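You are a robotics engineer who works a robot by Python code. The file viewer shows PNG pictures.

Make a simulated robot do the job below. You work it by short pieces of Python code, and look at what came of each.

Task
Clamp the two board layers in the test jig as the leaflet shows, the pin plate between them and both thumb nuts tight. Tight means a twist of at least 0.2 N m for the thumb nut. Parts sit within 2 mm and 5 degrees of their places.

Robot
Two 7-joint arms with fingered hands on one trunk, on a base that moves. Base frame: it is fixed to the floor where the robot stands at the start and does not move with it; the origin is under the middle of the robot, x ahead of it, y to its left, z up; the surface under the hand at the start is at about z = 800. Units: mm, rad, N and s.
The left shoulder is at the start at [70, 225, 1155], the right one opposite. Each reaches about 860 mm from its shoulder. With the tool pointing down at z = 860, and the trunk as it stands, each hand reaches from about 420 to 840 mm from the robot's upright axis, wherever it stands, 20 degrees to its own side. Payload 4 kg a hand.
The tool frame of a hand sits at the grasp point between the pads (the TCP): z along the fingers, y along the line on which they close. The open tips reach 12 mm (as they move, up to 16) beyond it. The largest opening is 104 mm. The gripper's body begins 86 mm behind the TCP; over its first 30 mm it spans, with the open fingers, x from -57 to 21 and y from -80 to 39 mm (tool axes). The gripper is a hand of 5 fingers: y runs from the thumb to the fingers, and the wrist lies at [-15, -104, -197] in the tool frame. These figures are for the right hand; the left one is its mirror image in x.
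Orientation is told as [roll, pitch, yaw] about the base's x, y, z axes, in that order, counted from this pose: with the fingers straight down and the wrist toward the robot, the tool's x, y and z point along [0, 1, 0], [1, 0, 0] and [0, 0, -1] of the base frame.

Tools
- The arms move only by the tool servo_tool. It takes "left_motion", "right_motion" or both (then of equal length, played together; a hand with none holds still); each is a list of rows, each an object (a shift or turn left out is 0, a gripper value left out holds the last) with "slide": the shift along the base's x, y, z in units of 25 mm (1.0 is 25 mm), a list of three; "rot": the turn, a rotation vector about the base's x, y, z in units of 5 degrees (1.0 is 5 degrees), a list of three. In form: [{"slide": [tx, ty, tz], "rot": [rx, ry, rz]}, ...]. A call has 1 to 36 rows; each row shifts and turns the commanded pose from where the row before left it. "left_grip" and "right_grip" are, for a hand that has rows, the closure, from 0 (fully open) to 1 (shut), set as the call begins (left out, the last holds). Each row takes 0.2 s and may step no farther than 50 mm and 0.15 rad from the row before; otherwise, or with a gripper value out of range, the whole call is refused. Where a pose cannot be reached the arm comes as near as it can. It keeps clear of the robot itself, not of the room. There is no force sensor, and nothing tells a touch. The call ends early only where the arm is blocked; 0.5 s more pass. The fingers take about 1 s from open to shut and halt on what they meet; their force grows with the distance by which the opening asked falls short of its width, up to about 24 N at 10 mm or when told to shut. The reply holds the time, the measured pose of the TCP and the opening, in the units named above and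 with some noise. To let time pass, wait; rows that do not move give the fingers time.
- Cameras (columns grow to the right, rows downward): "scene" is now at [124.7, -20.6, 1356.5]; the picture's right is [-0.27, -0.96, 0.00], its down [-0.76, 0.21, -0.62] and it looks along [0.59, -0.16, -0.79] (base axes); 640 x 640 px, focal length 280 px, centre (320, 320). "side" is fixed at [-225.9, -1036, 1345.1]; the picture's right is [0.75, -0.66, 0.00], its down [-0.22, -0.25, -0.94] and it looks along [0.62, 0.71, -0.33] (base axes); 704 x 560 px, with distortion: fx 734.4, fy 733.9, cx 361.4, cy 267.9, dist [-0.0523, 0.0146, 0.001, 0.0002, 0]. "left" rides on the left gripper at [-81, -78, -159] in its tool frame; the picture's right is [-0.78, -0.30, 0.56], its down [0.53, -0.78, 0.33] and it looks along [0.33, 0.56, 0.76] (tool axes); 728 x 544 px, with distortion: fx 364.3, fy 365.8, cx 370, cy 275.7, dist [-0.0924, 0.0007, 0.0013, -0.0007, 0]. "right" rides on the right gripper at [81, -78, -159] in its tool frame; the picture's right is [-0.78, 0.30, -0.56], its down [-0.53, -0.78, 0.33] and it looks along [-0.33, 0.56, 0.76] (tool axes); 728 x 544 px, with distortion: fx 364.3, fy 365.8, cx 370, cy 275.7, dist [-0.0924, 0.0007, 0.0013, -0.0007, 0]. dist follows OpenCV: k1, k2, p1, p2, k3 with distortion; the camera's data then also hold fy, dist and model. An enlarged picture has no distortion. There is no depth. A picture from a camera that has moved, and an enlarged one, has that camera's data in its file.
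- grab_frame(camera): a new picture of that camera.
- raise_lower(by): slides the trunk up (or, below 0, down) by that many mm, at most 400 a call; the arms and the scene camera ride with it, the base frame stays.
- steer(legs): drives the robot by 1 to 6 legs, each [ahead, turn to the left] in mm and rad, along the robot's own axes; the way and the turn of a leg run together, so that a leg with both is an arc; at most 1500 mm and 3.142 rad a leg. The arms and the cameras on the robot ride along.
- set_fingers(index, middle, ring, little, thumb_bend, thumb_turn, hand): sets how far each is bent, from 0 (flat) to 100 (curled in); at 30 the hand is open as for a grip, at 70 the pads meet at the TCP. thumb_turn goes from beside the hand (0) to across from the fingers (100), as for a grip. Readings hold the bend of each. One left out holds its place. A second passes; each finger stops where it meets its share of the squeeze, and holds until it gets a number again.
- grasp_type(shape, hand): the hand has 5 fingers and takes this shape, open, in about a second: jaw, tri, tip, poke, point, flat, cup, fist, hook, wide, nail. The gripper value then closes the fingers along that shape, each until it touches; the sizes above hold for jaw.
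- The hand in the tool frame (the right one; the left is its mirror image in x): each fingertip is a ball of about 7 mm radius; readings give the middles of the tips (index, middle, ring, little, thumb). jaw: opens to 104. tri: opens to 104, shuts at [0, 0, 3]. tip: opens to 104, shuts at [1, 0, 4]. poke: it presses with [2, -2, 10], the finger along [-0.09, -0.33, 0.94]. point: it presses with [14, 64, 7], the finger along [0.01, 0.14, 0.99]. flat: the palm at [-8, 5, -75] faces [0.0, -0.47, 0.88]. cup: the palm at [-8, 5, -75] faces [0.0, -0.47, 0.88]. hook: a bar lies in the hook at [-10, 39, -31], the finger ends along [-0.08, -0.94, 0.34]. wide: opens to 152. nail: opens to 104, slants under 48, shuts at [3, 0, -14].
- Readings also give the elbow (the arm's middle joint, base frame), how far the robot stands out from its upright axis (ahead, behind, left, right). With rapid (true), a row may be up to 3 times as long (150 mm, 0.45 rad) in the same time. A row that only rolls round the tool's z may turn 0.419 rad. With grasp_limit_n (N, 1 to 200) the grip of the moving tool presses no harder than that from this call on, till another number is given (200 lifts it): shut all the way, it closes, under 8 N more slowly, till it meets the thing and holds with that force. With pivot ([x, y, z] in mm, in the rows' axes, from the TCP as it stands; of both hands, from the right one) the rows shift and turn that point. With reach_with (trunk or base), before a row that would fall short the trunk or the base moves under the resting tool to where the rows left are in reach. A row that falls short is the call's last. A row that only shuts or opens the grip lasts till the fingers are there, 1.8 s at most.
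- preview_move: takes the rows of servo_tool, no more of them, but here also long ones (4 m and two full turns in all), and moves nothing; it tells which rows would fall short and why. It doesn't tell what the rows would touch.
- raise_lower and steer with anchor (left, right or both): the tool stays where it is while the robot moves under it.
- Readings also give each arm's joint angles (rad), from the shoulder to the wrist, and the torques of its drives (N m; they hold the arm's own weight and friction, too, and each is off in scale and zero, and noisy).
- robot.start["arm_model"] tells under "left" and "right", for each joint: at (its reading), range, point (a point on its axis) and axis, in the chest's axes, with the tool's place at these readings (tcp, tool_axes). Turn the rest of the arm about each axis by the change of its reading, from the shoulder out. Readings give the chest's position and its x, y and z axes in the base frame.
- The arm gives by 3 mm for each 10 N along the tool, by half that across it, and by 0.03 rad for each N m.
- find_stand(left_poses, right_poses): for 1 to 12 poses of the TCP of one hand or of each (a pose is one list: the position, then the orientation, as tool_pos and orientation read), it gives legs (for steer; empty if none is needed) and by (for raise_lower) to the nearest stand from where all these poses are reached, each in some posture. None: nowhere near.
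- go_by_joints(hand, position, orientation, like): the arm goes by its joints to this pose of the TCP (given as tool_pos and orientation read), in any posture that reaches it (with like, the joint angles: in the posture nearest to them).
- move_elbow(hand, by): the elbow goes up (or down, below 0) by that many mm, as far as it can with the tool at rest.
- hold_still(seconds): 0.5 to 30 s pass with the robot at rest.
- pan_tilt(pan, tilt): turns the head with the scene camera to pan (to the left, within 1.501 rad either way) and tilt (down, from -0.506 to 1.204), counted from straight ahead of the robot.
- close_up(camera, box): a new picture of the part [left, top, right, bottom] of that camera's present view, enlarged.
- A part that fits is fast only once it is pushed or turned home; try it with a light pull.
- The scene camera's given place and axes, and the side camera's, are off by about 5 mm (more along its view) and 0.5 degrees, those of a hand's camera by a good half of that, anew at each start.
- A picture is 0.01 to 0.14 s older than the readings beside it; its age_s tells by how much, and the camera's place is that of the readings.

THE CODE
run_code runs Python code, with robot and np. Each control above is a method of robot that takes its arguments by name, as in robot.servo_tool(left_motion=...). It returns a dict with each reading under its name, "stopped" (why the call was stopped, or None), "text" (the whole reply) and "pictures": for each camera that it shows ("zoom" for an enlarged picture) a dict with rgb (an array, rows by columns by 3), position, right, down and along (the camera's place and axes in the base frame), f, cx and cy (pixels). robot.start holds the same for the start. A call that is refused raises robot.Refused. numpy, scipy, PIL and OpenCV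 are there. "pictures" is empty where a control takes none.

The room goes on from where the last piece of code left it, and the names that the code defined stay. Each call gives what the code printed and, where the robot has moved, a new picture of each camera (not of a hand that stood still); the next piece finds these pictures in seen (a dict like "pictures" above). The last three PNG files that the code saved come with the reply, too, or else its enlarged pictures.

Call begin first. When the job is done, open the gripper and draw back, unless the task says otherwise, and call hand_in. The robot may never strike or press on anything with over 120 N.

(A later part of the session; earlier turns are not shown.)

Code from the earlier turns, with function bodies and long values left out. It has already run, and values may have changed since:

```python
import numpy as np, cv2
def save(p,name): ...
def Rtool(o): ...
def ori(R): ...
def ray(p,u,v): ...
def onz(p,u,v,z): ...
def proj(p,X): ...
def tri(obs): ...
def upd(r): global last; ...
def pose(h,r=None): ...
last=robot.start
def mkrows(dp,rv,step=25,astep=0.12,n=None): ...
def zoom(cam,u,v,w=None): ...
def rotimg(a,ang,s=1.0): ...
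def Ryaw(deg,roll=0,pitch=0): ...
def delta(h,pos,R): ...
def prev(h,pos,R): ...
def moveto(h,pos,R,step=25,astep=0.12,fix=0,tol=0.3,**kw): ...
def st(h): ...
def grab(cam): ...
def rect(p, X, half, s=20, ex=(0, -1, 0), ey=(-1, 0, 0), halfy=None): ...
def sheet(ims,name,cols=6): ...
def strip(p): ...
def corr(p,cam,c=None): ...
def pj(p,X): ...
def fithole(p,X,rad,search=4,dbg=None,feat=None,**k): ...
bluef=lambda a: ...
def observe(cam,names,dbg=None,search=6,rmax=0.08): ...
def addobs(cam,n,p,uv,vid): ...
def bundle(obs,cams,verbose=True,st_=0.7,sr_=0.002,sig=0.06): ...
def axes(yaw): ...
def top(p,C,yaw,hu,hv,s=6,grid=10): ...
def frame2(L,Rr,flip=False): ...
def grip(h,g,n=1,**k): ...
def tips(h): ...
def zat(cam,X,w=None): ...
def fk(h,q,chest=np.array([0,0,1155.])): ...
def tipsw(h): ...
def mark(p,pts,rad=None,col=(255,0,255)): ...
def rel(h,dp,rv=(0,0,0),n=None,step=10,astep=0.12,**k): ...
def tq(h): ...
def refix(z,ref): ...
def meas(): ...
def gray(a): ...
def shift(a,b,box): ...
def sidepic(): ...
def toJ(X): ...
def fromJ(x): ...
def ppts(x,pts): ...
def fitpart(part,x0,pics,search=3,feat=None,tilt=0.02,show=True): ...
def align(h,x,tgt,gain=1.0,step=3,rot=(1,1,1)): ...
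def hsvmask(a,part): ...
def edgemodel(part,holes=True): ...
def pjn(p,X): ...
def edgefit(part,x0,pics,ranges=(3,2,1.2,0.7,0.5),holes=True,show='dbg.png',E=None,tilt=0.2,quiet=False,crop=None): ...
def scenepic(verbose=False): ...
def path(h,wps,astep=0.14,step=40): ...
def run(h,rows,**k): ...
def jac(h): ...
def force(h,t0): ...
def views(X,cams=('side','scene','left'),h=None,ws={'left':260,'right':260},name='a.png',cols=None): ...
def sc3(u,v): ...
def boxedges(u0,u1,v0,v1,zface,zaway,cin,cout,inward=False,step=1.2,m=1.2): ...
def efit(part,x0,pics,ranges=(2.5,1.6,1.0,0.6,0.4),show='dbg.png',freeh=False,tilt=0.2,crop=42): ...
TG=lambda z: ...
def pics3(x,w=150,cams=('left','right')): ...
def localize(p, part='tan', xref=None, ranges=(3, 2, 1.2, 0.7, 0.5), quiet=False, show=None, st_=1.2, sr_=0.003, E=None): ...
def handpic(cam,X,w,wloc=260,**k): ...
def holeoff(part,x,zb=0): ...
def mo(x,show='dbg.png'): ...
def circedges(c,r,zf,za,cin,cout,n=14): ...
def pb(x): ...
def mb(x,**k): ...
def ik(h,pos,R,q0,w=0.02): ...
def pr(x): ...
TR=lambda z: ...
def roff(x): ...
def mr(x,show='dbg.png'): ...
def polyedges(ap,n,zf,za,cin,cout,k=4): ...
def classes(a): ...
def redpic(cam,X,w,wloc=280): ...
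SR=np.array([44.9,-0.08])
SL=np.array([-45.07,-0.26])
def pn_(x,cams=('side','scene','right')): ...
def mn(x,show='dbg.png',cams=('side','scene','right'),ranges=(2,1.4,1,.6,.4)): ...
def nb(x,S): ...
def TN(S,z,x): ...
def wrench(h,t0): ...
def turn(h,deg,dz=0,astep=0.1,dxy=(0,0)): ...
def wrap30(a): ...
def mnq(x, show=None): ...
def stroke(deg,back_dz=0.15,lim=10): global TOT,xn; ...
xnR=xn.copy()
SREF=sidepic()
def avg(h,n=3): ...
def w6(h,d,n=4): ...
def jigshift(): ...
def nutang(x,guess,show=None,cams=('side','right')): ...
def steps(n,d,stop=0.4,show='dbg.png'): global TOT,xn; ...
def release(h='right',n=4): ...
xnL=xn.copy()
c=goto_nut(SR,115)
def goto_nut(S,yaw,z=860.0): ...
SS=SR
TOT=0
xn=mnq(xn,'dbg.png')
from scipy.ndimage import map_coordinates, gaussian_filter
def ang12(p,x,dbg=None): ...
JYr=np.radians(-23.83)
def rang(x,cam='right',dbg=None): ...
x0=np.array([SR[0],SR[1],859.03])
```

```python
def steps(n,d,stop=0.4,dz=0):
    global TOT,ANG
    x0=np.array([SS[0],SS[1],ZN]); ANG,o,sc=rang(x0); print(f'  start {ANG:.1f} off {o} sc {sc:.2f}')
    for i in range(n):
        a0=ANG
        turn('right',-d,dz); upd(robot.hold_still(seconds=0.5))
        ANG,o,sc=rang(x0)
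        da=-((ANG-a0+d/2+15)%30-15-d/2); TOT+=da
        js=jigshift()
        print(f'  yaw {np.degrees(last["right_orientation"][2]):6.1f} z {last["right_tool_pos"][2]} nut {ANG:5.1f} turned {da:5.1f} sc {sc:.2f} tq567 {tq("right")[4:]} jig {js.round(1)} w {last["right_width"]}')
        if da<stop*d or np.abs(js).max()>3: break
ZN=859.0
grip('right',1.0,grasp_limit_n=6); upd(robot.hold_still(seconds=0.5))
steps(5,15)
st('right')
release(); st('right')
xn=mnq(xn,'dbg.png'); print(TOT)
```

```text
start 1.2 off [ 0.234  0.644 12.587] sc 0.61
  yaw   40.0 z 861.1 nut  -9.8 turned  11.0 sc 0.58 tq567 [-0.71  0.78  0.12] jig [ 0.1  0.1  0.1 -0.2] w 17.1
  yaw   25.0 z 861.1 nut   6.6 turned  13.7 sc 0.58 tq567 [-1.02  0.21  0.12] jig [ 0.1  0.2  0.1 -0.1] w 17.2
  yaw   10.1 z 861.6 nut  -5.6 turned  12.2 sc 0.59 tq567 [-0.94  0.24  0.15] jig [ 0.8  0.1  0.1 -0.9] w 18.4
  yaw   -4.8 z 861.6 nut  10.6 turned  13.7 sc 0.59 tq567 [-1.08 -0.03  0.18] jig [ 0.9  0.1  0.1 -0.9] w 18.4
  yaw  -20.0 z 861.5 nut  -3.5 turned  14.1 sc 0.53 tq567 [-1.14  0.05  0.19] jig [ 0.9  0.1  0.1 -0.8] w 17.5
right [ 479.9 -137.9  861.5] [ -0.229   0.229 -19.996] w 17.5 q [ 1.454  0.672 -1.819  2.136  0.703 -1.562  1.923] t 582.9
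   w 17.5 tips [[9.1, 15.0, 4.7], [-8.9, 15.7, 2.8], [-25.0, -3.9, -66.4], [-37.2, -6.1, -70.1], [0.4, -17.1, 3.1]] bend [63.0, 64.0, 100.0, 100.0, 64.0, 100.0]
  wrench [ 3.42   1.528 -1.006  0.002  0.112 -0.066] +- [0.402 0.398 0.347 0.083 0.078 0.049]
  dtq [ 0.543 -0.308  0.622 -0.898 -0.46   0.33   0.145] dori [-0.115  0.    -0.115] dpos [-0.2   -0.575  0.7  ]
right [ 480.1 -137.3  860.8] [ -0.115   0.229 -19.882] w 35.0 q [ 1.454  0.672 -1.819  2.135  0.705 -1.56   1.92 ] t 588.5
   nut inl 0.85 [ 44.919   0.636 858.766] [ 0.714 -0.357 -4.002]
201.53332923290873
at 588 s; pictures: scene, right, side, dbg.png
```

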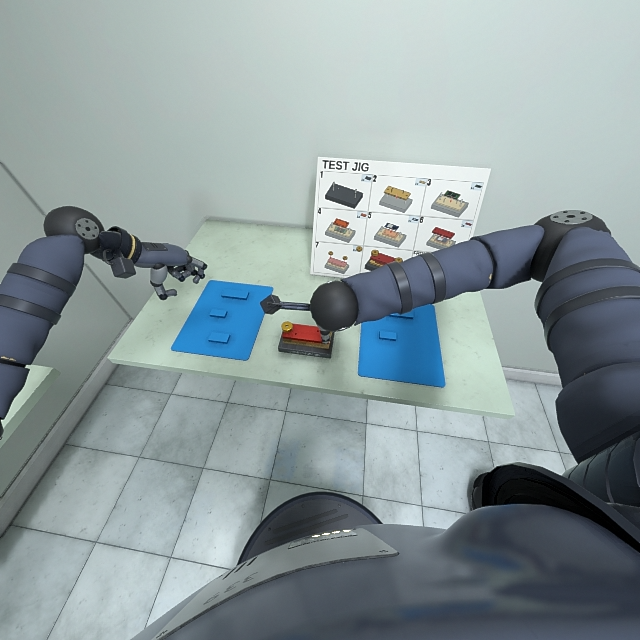

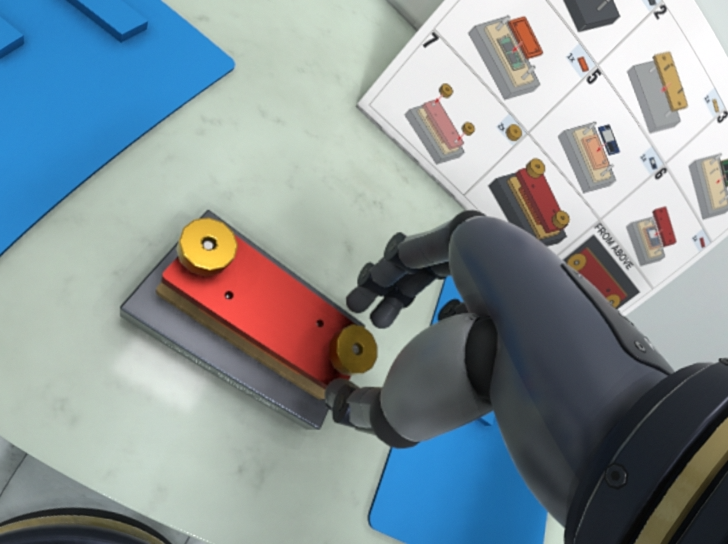

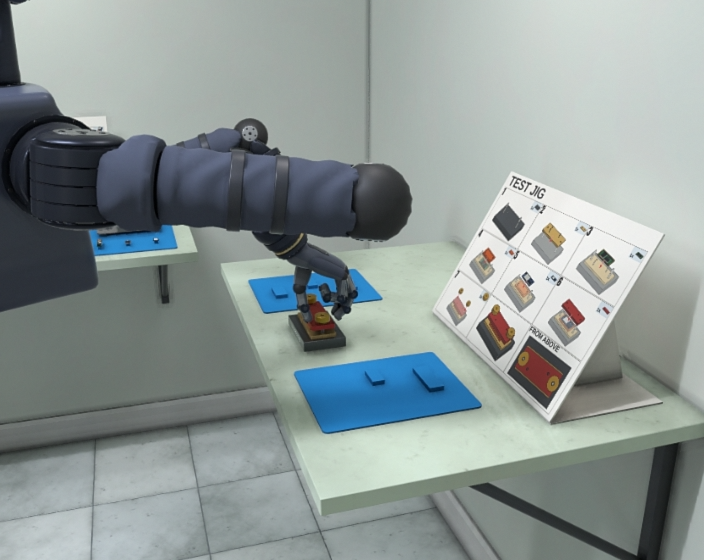

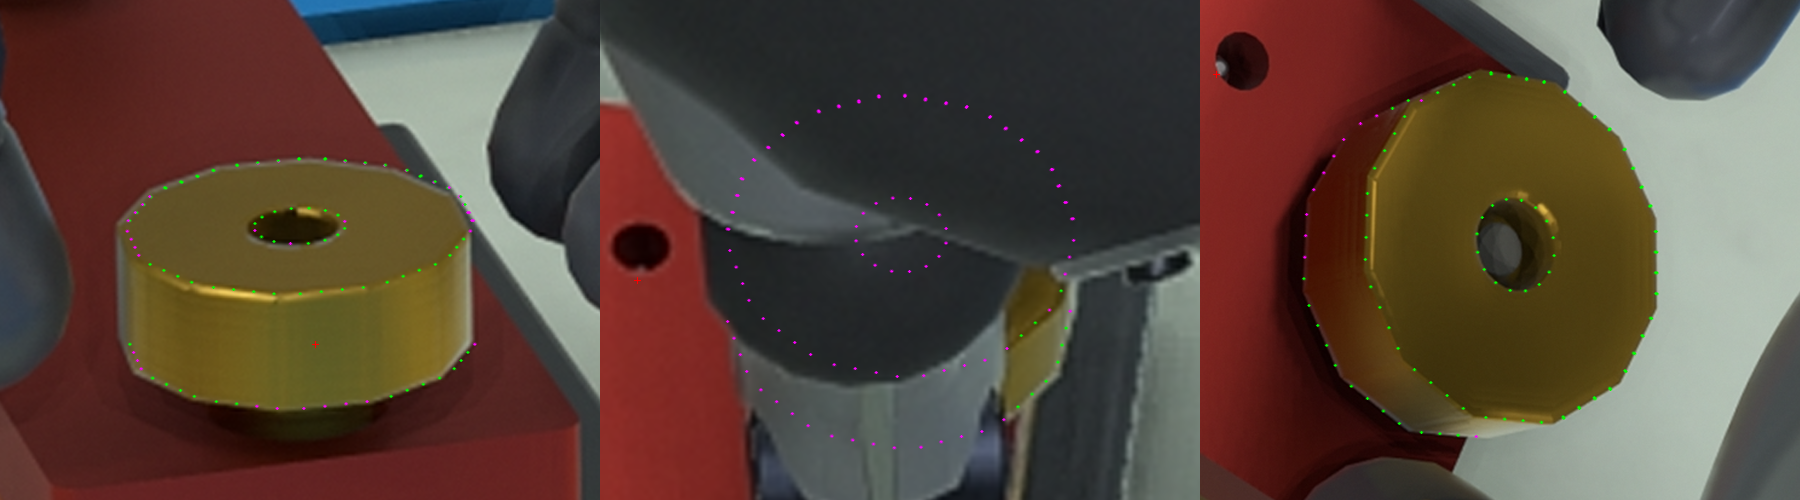

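```python
xnR=xn.copy(); TOTR=TOT
SS=SL; xn=xnL.copy(); TOT=0; ZN=859.0
c=goto_nut(SL,85)
grip('right',1.0,grasp_limit_n=6); upd(robot.hold_still(seconds=0.5))
steps(7,15)
st('right')
release(); st('right')
xn=mnq(xn,'dbg.png'); print(TOT)
```

```text
right [512.3 -55.4 859.4] [-0.229  0.    84.683] w 35.0 q [ 1.487  0.644 -1.766  1.649  1.866 -0.773 -0.653] t 593.9
  start -8.4 off [ 0.295  0.417 12.531] sc 0.68
  yaw   69.8 z 859.4 nut   7.2 turned  14.4 sc 0.64 tq567 [-0.17  0.96  0.02] jig [ 0.8 -0.1  0.1 -0.9] w 18.8
  yaw   54.7 z 859.4 nut  -8.3 turned  15.5 sc 0.63 tq567 [-0.47  0.72  0.04] jig [ 0.9 -0.1  0.1 -0.9] w 17.5
  yaw   39.5 z 859.3 nut   6.7 turned  15.0 sc 0.66 tq567 [-0.8  -0.16 -0.01] jig [ 0.9 -0.1  0.9  0.8] w 17.1
  yaw   24.8 z 860.6 nut  -6.3 turned  13.1 sc 0.54 tq567 [-0.82 -0.48  0.05] jig [ 0.9 -0.1  0.9  0.8] w 16.3
  yaw    9.9 z 860.7 nut  10.4 turned  13.3 sc 0.55 tq567 [-0.78 -0.96 -0.02] jig [ 0.9 -0.1  0.9  0.7] w 16.0
  yaw   -5.3 z 860.8 nut  -5.5 turned  15.9 sc 0.65 tq567 [-0.66 -1.07  0.06] jig [ 0.9 -0.1  0.9  0.7] w 15.9
  yaw  -20.3 z 861.0 nut   9.4 turned  15.1 sc 0.60 tq567 [-0.64 -1.69 -0.03] jig [ 1.  -0.1  1.   0.6] w 15.8
right [514.5 -55.7 861. ] [  0.401  -0.344 -20.34 ] w 15.8 q [ 1.424  0.408 -1.74   1.906  0.749 -1.614  1.927] t 606.0
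   w 17.0 tips [[8.4, 15.1, 4.3], [-9.1, 16.2, 3.8], [-24.8, -3.8, -65.0], [-36.7, -5.3, -69.7], [0.4, -16.8, 3.5]] bend [64.0, 62.0, 100.0, 100.0, 64.0, 100.0]
  wrench [ 0.05  -7.228  1.281  0.226  0.103  0.078] +- [0.397 0.4   0.315 0.082 0.076 0.051]
  dtq [ 0.453  3.473 -0.893 -1.138  0.022 -1.385 -0.152] dori [ 0.286 -0.186  0.029] dpos [1.5   2.675 0.975]
right [513.9 -57.6 859.5] [  0.115  -0.115 -20.455] w 34.4 q [ 1.426  0.41  -1.742  1.908  0.754 -1.616  1.922] t 611.5
   nut inl 0.94 [-44.88    0.143 859.001] [ 0.362 -0.627  8.425]
102.14471018791619
at 611 s; pictures: scene, right, side, dbg.png
```

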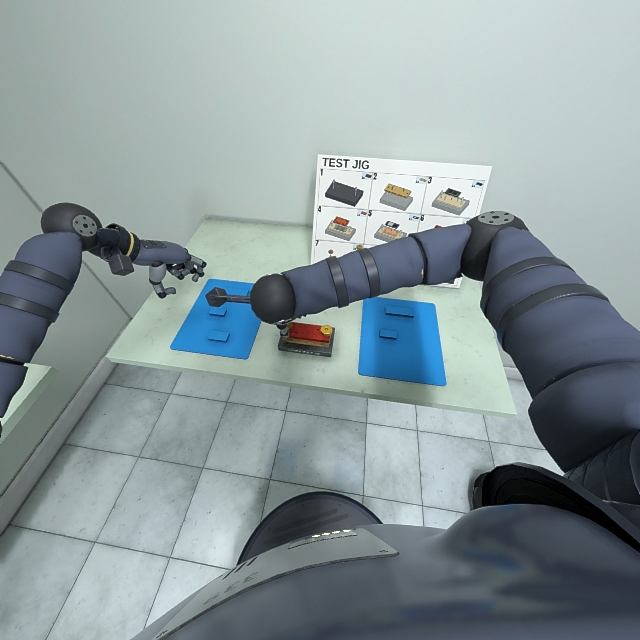

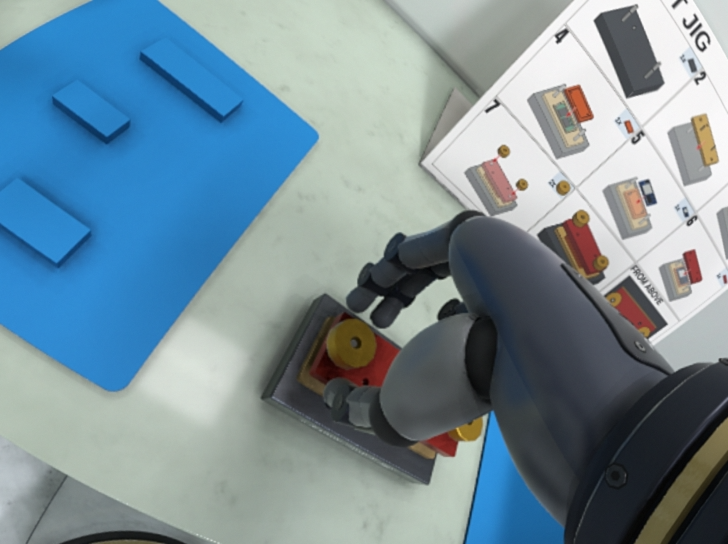

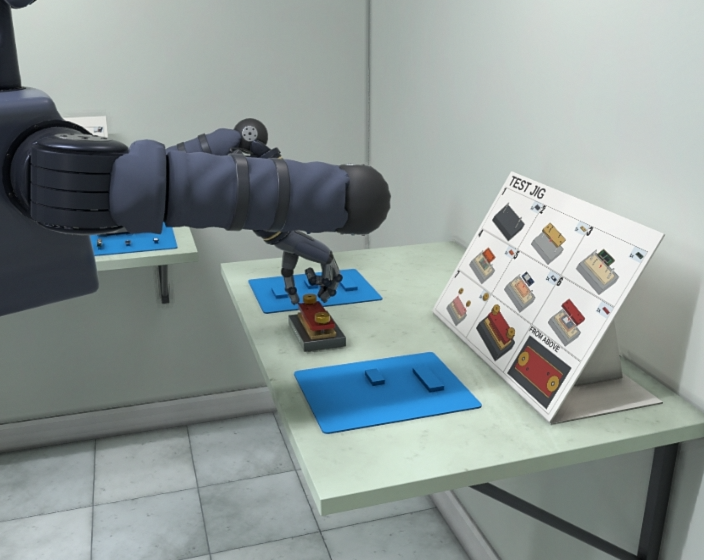

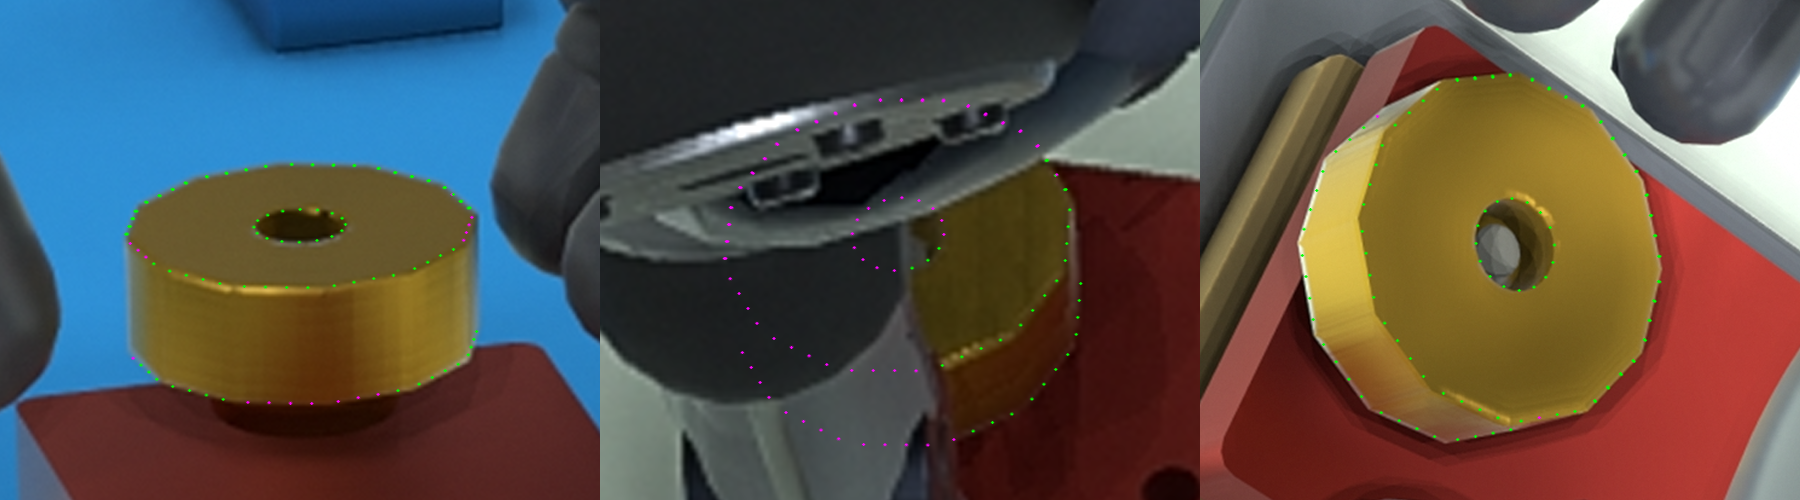

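```python
def redshift():
    z=sidepic(); a=shift(SREF['rgb'],z['rgb'],(425,360,465,400)); b=shift(SREF['rgb'],z['rgb'],(232,232,268,280)); c_=shift(SREF['rgb'],z['rgb'],(295,425,345,460))
    print('  red right',a[0].round(2),round(float(a[1]),2),'red left',b[0].round(2),round(float(b[1]),2),'tan',c_[0].round(2)); return z
def centre(S,yaw,z=860.0,tol=0.9):
    c=fromJ([S[0],S[1],z])
    for i in range(3):
        moveto('right',c,Ryaw(yaw),step=6,astep=0.14)
        if np.linalg.norm(np.array(last['right_tool_pos'])-c)<tol*1.5: break
    st('right')
z=redshift()
centre(SL,70)
grip('right',1.0,grasp_limit_n=6); upd(robot.hold_still(seconds=0.5))
steps(6,15)
st('right')
release(); st('right')
xn=mnq(xn,'dbg.png'); print(TOT)
z=redshift(); save(np.hstack([SREF['rgb'],z['rgb']]),'a.png')
```

```text
red right [ 0.35 -0.44] 0.91 red left [-0.22  0.13] 0.98 tan [0.17 0.1 ]
right [514.9 -55.6 861.3] [-0.286 -0.172 69.958] w 34.4 q [ 1.587  0.654 -1.923  1.754  1.639 -0.59  -0.195] t 615.2
  start 8.8 off [ 0.338  0.213 12.533] sc 0.60
  yaw   55.3 z 861.8 nut  -3.8 turned  12.6 sc 0.58 tq567 [-0.26  0.78  0.11] jig [ 1.  -0.   0.7  0.5] w 15.8
  yaw   39.8 z 861.8 nut   9.5 turned  16.7 sc 0.60 tq567 [-0.5   0.44  0.12] jig [ 1.  -0.   1.   0.5] w 16.3
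  yaw   25.0 z 862.0 nut  -5.8 turned  15.3 sc 0.54 tq567 [-0.76  0.27  0.11] jig [ 1.  -0.   1.   0.6] w 16.4
  yaw   10.0 z 862.5 nut  11.7 turned  12.4 sc 0.48 tq567 [-0.79 -0.53  0.06] jig [ 1.  -0.   1.   0.5] w 16.0
  yaw   -5.3 z 862.4 nut  -5.2 turned  16.9 sc 0.32 tq567 [-0.64 -0.83  0.04] jig [ 1.  -0.   0.7  0.5] w 15.8
  yaw  -20.3 z 862.3 nut  11.9 turned  12.9 sc 0.55 tq567 [-0.62 -0.98 -0.01] jig [ 1.  -0.   1.   0.5] w 15.9
right [514.6 -55.5 862.3] [ -0.057  -0.057 -20.283] w 15.9 q [ 1.426  0.407 -1.745  1.901  0.752 -1.611  1.918] t 626.6
   w 15.9 tips [[9.6, 16.2, 3.3], [-8.9, 16.1, 3.6], [-25.0, -3.4, -65.9], [-37.0, -6.4, -70.6], [1.0, -17.3, 2.5]] bend [63.0, 63.0, 100.0, 100.0, 64.0, 100.0]
  wrench [ 0.559 -4.131 -0.441  0.171  0.109  0.03 ] +- [0.397 0.399 0.315 0.082 0.076 0.05 ]
  dtq [ 0.112  2.095 -1.082 -0.873  0.088 -0.727 -0.057] dori [-0.172  0.057 -0.229] dpos [0.3   1.425 0.6  ]
right [514.3 -57.  861.7] [  0.115  -0.115 -19.939] w 35.1 q [ 1.426  0.408 -1.745  1.901  0.754 -1.609  1.915] t 632.2
   nut inl 0.92 [-44.951   0.178 858.699] [ 0.315 -0.55  11.165]
189.08874597319218
  red right [ 0.39 -0.48] 0.91 red left [-0.82 -0.25] 0.86 tan [0.16 0.11]
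at 632 s; pictures: scene, side, dbg.png, a.png
```

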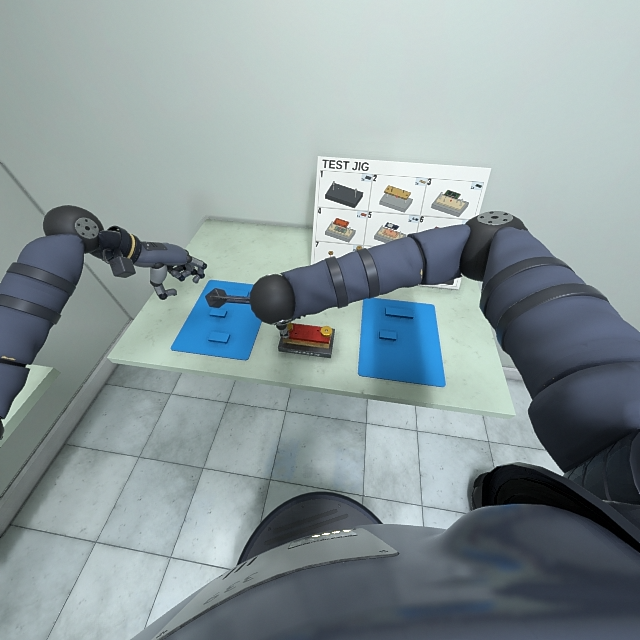

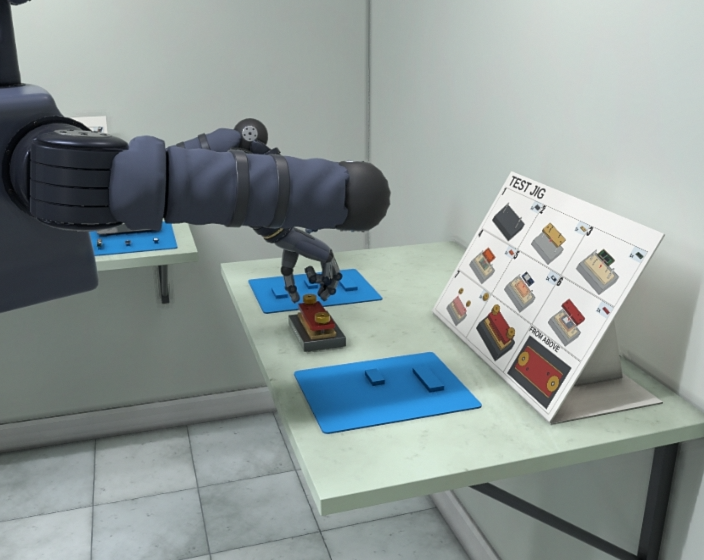

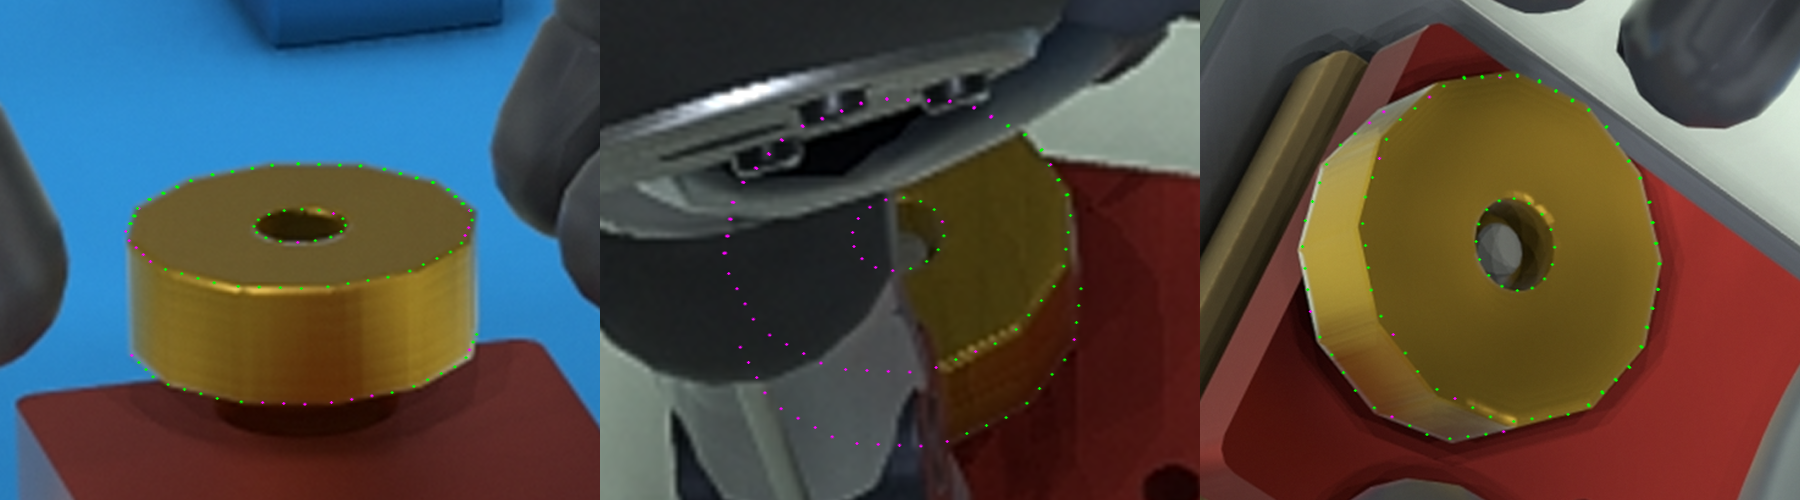

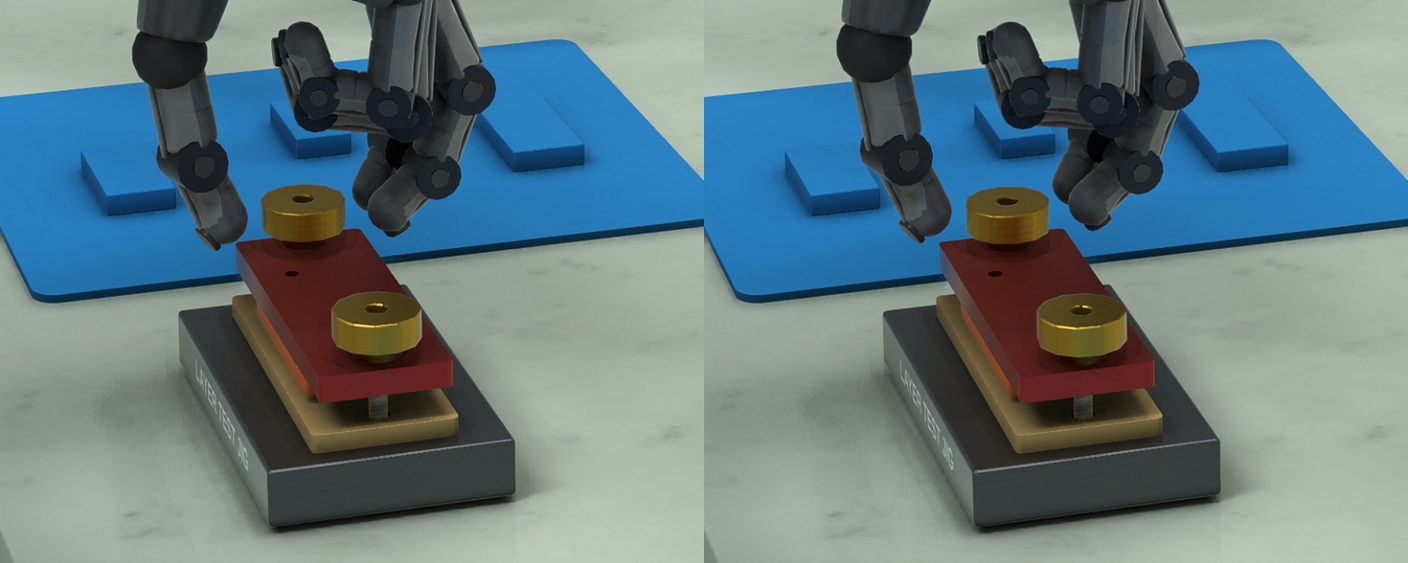

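```python
xnL=xn.copy(); TOTL2=TOT
SS=SR; xn=xnR.copy(); TOT=0; ZN=858.7
c=goto_nut(SR,100); centre(SR,100)
grip('right',1.0,grasp_limit_n=6); upd(robot.hold_still(seconds=0.5))
steps(8,15)
st('right')
release(); st('right')
xn=mnq(xn,'dbg.png'); print(TOT)
z=redshift(); save(np.hstack([SREF['rgb'],z['rgb']]),'a.png')
```

```text
right [ 477.8 -139.7  860.2] [  0.      0.172 100.096] w 35.1 q [ 1.449  0.843 -1.71   1.702  2.037 -0.988 -1.107] t 638.6
right [ 479.8 -137.5  860.5] [  0.      0.172 100.096] w 35.1 q [ 1.449  0.836 -1.709  1.696  2.037 -0.988 -1.105] t 639.1
  start -12.7 off [ 1.036  1.183 12.071] sc 0.31
  yaw   85.0 z 859.3 nut  12.6 turned   4.7 sc 0.56 tq567 [0.39 0.66 0.17] jig [ 1.  -0.   0.8  0.4] w 18.8
right [ 481.5 -136.2  859.3] [ 0.286 -0.401 85.027] w 18.8 q [ 1.47   0.897 -1.759  1.798  1.911 -0.812 -0.796] t 642.2
   w 18.5 tips [[9.4, 14.6, 3.8], [-9.1, 13.6, 4.3], [-24.4, -4.2, -64.7], [-37.2, -5.3, -70.3], [-0.1, -19.1, 3.1]] bend [64.0, 65.0, 100.0, 100.0, 62.0, 100.0]
  wrench [ 0.702  0.889  1.659 -0.09   0.099  0.04 ] +- [0.48  0.289 0.286 0.067 0.097 0.059]
  dtq [ 0.752 -0.427  0.88   0.045  0.14   0.2    0.03 ] dori [-0.014  0.086  0.   ] dpos [ 1.075  0.375 -1.025]
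right [ 480.5 -136.5  860.4] [ 0.286 -0.401 85.027] w 35.0 q [ 1.47   0.897 -1.759  1.798  1.911 -0.812 -0.796] t 647.8
   nut inl 0.94 [ 45.072   0.363 858.792] [ 1.393 -0.609 12.026]
4.732220423746327
  red right [0. 0.] 0.0 red left [-1.05 -0.23] 0.6 tan [0.11 0.18]
at 648 s; pictures: scene, right, side, dbg.png, a.png
```

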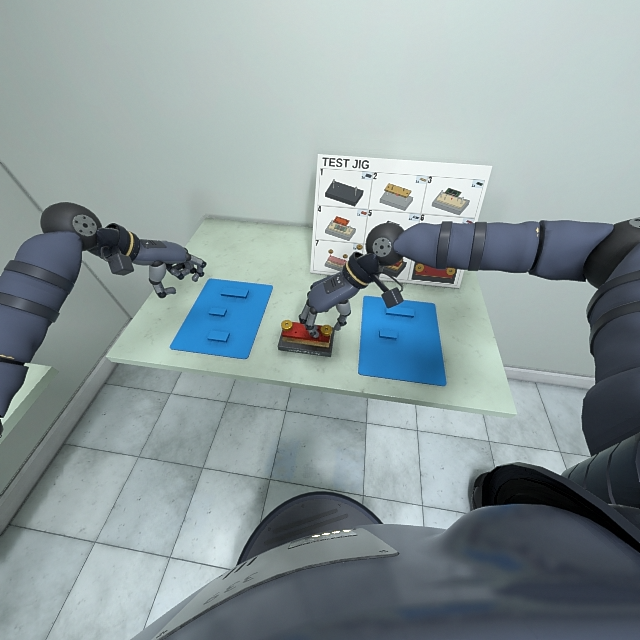

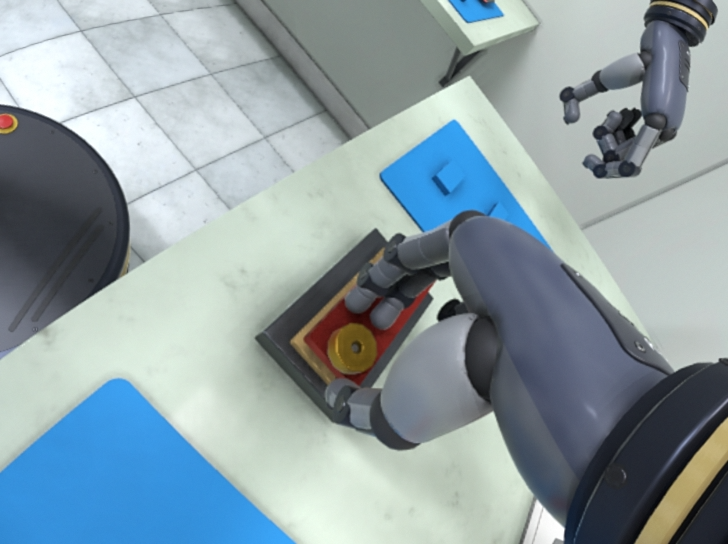

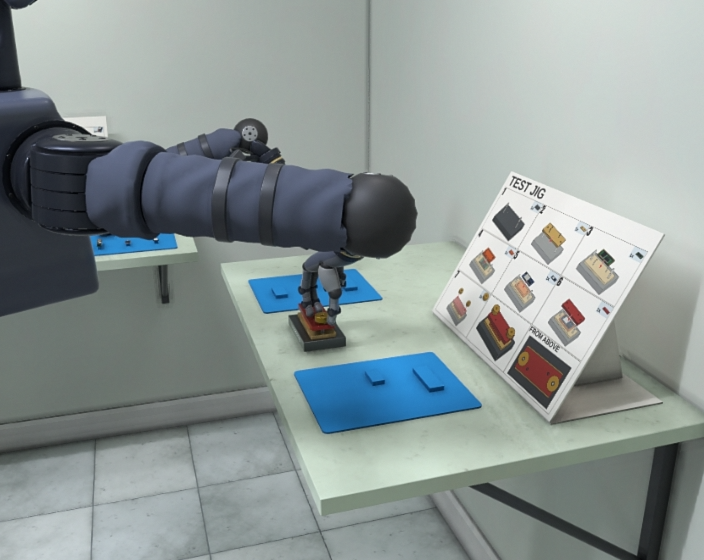

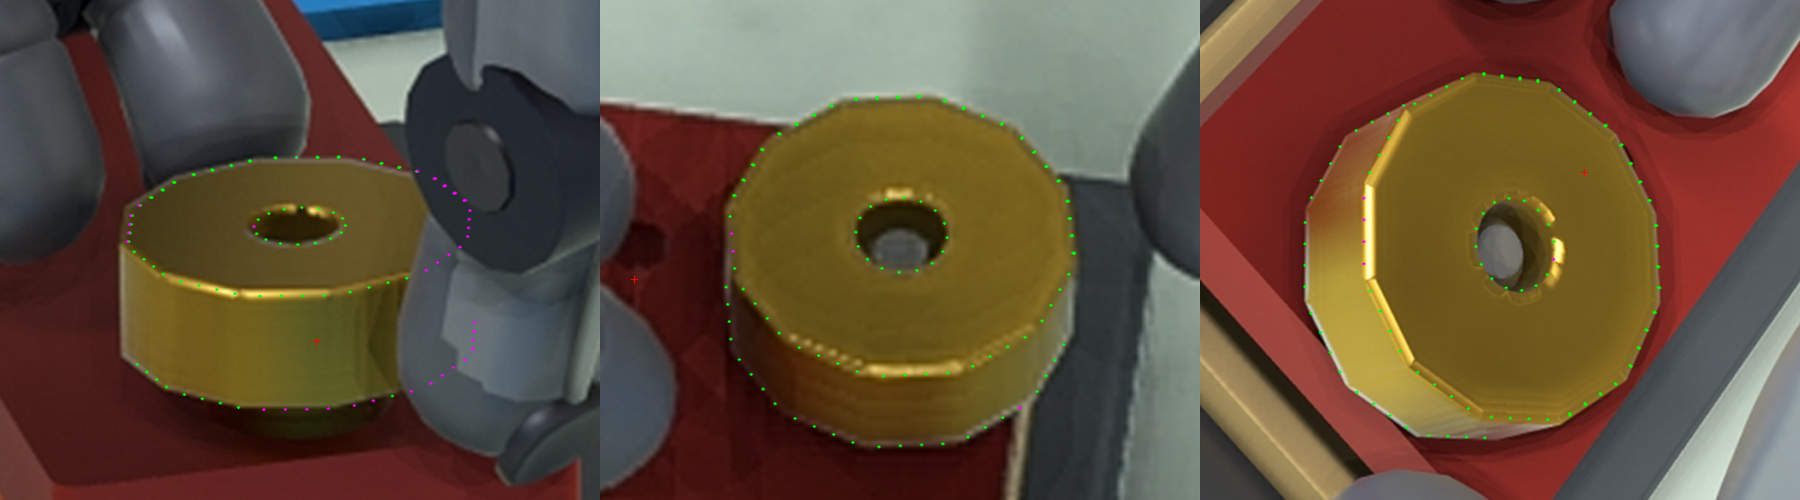

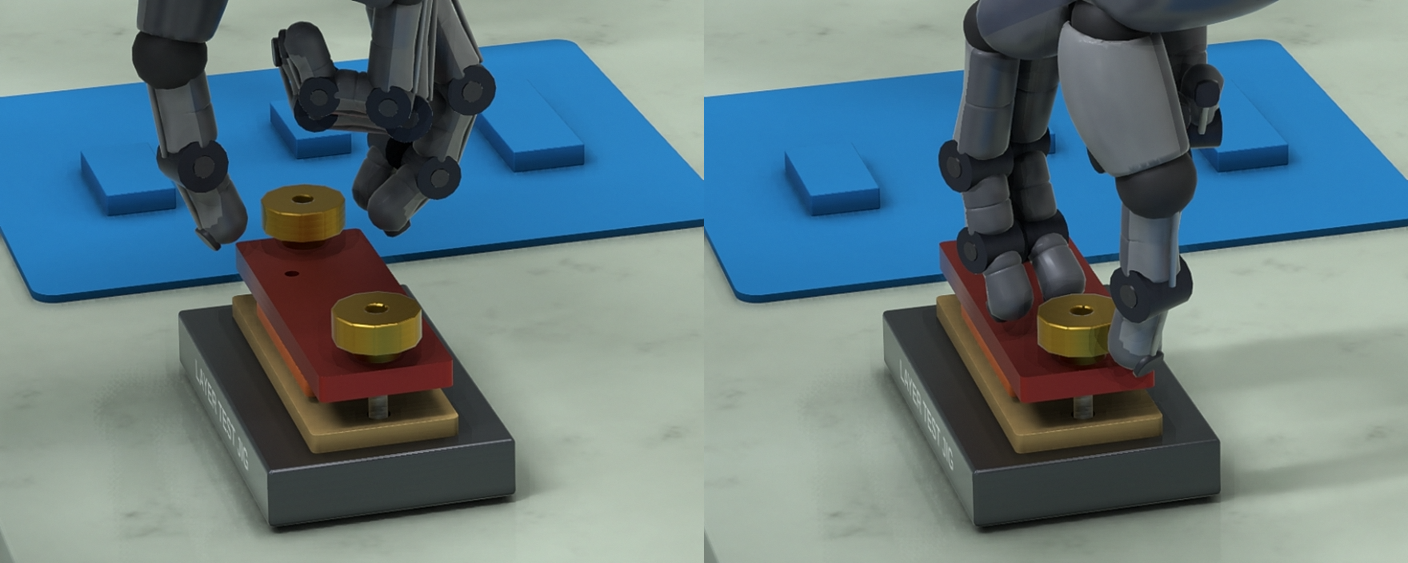

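```python
def rang(x,cam='right',dbg=None):
    p=redpic(cam,fromJ(x[:3]),121); best=None
    for d in [(0,0),(1.5,0),(-1.5,0),(0,1.5),(0,-1.5),(1.5,1.5),(1.5,-1.5),(-1.5,1.5),(-1.5,-1.5)]:
        a,o,s=ang12(p,np.array(x[:3])+[d[0],d[1],0],dbg); o=o+[d[0],d[1],0]
        if best is None or s>best[2]: best=(a,o,s)
        if best[2]>0.5: break
    return best
TOT=14
grip('right',1.0,grasp_limit_n=6); upd(robot.hold_still(seconds=0.5))
steps(7,15)
st('right')
release(); st('right')
xn=mnq(xn,'dbg.png'); print(TOT)
z=redshift(); save(np.hstack([SREF['rgb'],z['rgb']]),'a.png')
```

```text
start 11.5 off [ 0.368  0.65  12.551] sc 0.56
  yaw   70.2 z 860.6 nut   1.2 turned  10.3 sc 0.57 tq567 [0.12 0.36 0.11] jig [1.  0.2 0.8 0.4] w 15.7
  yaw   55.2 z 860.6 nut  14.5 turned  16.7 sc 0.58 tq567 [0.09 0.69 0.13] jig [ 1.  -0.   0.8  0.4] w 15.4
  yaw   40.3 z 860.5 nut   0.2 turned  14.3 sc 0.60 tq567 [0.07 0.65 0.19] jig [1.  0.1 0.7 0.5] w 15.6
  yaw   24.9 z 860.6 nut  14.7 turned  15.4 sc 0.57 tq567 [-0.12  0.63  0.15] jig [1.  0.2 0.8 0.5] w 14.5
  yaw    9.9 z 860.6 nut   2.6 turned  12.2 sc 0.59 tq567 [-0.29  0.64  0.18] jig [0.9 0.2 0.7 0.4] w 14.3
  yaw   -4.9 z 860.7 nut -14.5 turned  17.0 sc 0.58 tq567 [-0.76  0.48  0.18] jig [1.  0.2 0.7 0.5] w 13.7
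  yaw  -20.0 z 861.0 nut   5.4 turned  10.1 sc 0.53 tq567 [-0.89  0.65  0.29] jig [0.9 0.2 1.  0.5] w 13.9
right [ 479.3 -138.5  861. ] [  0.172  -0.115 -19.996] w 13.9 q [ 1.388  0.691 -1.705  2.154  0.689 -1.623  1.862] t 660.3
   w 13.9 tips [[10.8, 13.3, 5.6], [-8.5, 14.6, 3.6], [-25.4, -5.2, -65.4], [-37.4, -5.4, -69.6], [0.1, -19.4, 4.5]] bend [63.0, 65.0, 100.0, 100.0, 64.0, 100.0]
  wrench [ 1.152  5.392 -0.061 -0.24   0.021 -0.167] +- [0.402 0.4   0.34  0.082 0.079 0.05 ]
  dtq [ 0.135 -2.27   1.097  0.48  -0.188  0.902  0.173] dori [-0.029 -0.029 -0.029] dpos [ 0.7 -1.5  0.5]
right [ 478.6 -137.   860.5] [  0.172  -0.115 -19.882] w 34.6 q [ 1.386  0.689 -1.705  2.154  0.689 -1.625  1.864] t 665.8
   nut inl 0.84 [ 44.938   0.594 858.473] [ 0.633 -0.329  3.199]
110.08553616875645
  red right [0. 0.] 0.0 red left [0. 0.] 0.0 tan [0.11 0.24]
at 666 s; pictures: scene, right, side, dbg.png, a.png
```

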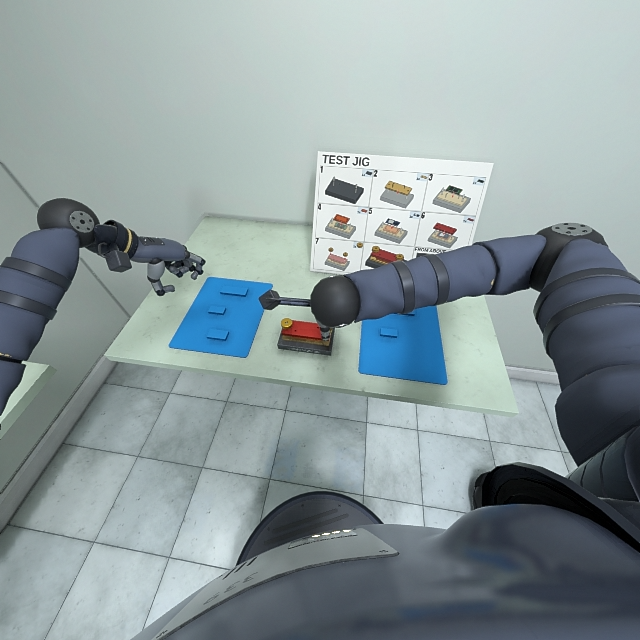

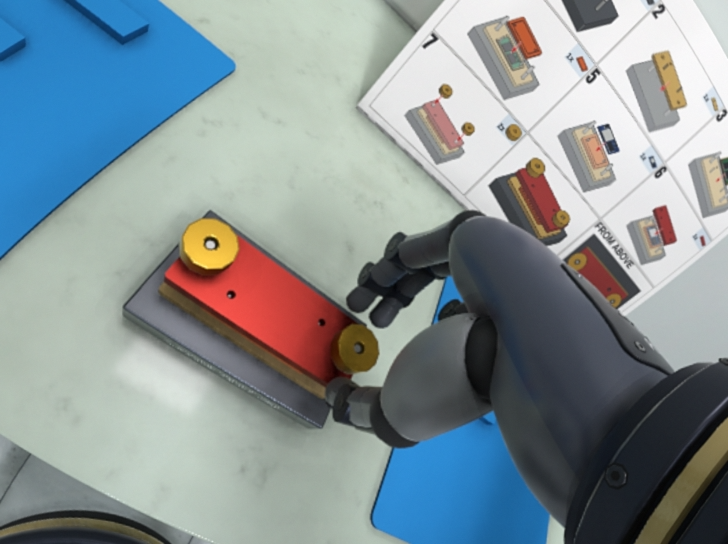

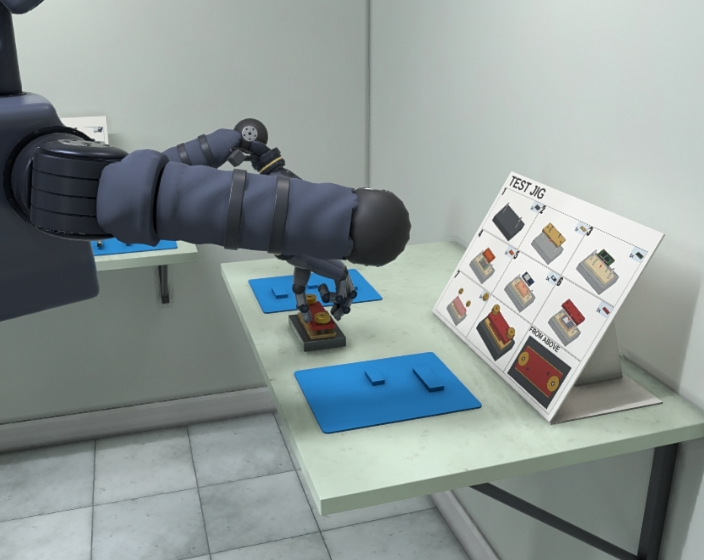

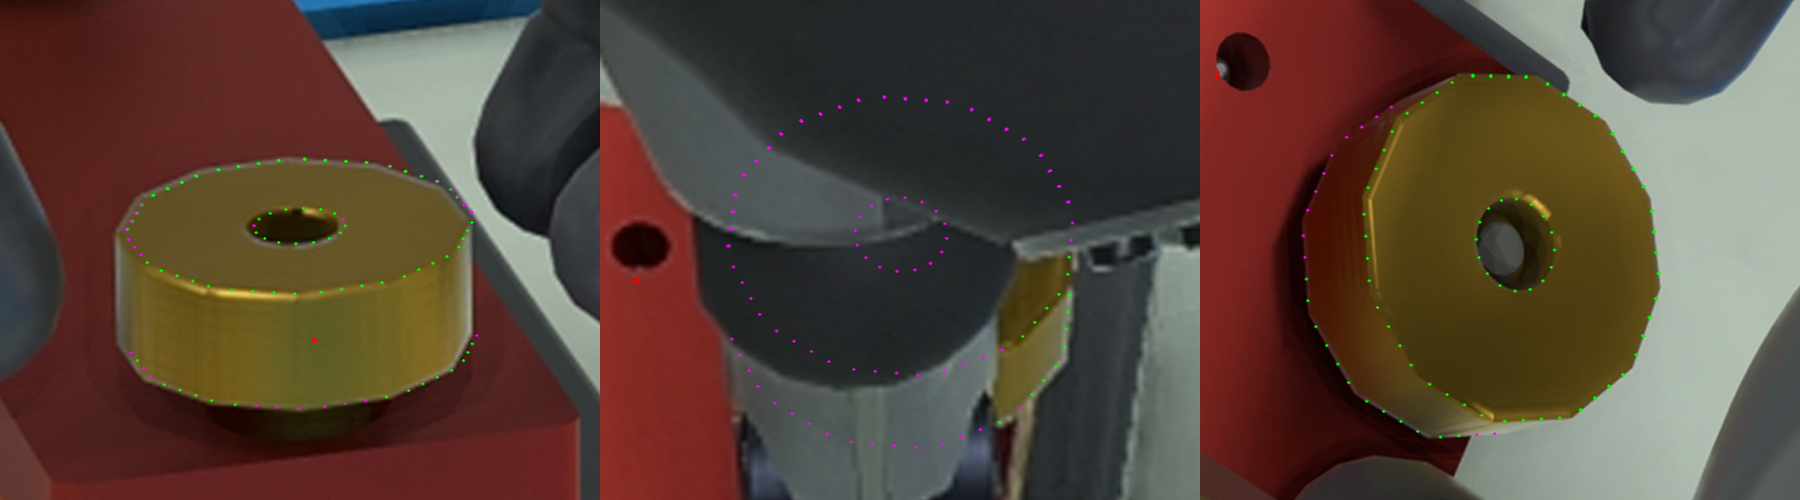

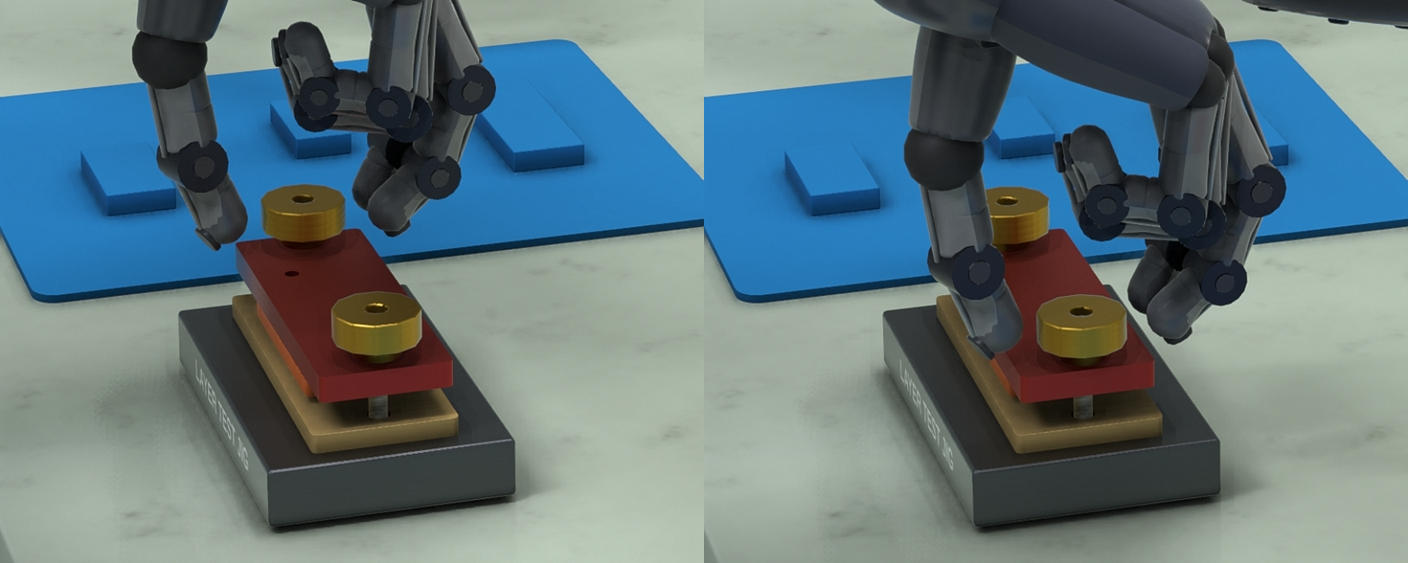

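```python
xnR=xn.copy(); TOTR2=TOT
SS=SL; xn=xnL.copy(); TOT=0; ZN=858.6
rel('right',[0,0,30])
r=upd(robot.move_elbow(hand='right',by=40)); print(r['stopped'], last['right_elbow'])
rel('right',[0,0,-8])
c=goto_nut(SL,85); centre(SL,85)
grip('right',1.0,grasp_limit_n=6); upd(robot.hold_still(seconds=0.5))
steps(7,15)
st('right')
release(); st('right')
xn=mnq(xn,'dbg.png'); print(TOT)
z=redshift(); save(np.hstack([SREF['rgb'],z['rgb']]),'a.png')
```

```text
None [338.8, -417.0, 1155.3]
right [513.1 -55.8 861. ] [-0.229  0.229 85.027] w 34.6 q [ 1.503  0.635 -1.799  1.646  1.881 -0.754 -0.665] t 673.8
right [515.9 -56.6 859.8] [ 0.057 -0.229 85.084] w 34.6 q [ 1.491  0.635 -1.787  1.63   1.901 -0.759 -0.691] t 674.3
  start 11.2 off [ 0.385  0.388 12.518] sc 0.60
  yaw   70.2 z 859.5 nut  -1.1 turned  12.3 sc 0.63 tq567 [0.01 0.61 0.09] jig [0.9 0.  0.7 0.5] w 18.2
  yaw   54.9 z 859.5 nut -14.2 turned  13.1 sc 0.66 tq567 [-0.24  0.39  0.04] jig [0.9 0.  0.7 0.5] w 16.9
  yaw   40.1 z 859.6 nut   0.6 turned  15.2 sc 0.66 tq567 [-0.47  0.39  0.06] jig [ 0.9 -0.   1.   0.5] w 17.6
  yaw   24.9 z 860.1 nut -14.8 turned  15.4 sc 0.60 tq567 [-0.83  0.04  0.11] jig [ 1.  -0.   1.   0.5] w 17.6
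  yaw   10.4 z 859.5 nut   4.3 turned  10.9 sc 0.58 tq567 [-0.59 -0.06  0.06] jig [ 1.  -0.   1.   0.5] w 17.9
  yaw   -4.9 z 859.7 nut -11.6 turned  15.9 sc 0.62 tq567 [-0.17 -0.11  0.05] jig [1.  0.  1.  0.5] w 17.9
  yaw  -20.1 z 859.7 nut   4.3 turned  14.1 sc 0.63 tq567 [-0.59 -0.43  0.09] jig [ 1.  -0.   1.   0.5] w 17.9
right [515.3 -56.3 859.7] [ -0.229   0.    -20.054] w 17.9 q [ 1.421  0.401 -1.747  1.892  0.752 -1.609  1.911] t 686.5
   w 17.9 tips [[8.9, 15.0, 4.2], [-8.9, 15.9, 3.7], [-25.0, -5.1, -64.7], [-35.9, -4.5, -69.7], [-0.2, -17.3, 3.0]] bend [64.0, 63.0, 100.0, 100.0, 63.0, 100.0]
  wrench [ 0.113 -1.961 -0.361  0.148  0.046  0.069] +- [0.398 0.398 0.315 0.082 0.076 0.05 ]
  dtq [-0.265  0.98  -0.293 -0.282  0.07  -0.258 -0.04 ] dori [0. 0. 0.] dpos [ 0.4 -0.8 -0.9]
right [514.9 -55.5 860.6] [ -0.229   0.    -20.054] w 34.5 q [ 1.421  0.403 -1.747  1.892  0.752 -1.609  1.911] t 692.1
   nut inl 0.88 [-44.947   0.108 858.451] [ 0.616 -0.641  4.168]
96.94009008259673
  red right [ 0.3  -0.38] 0.91 red left [0.29 0.35] 0.95 tan [0.09 0.13]
at 692 s; pictures: scene, right, side, dbg.png, a.png
```

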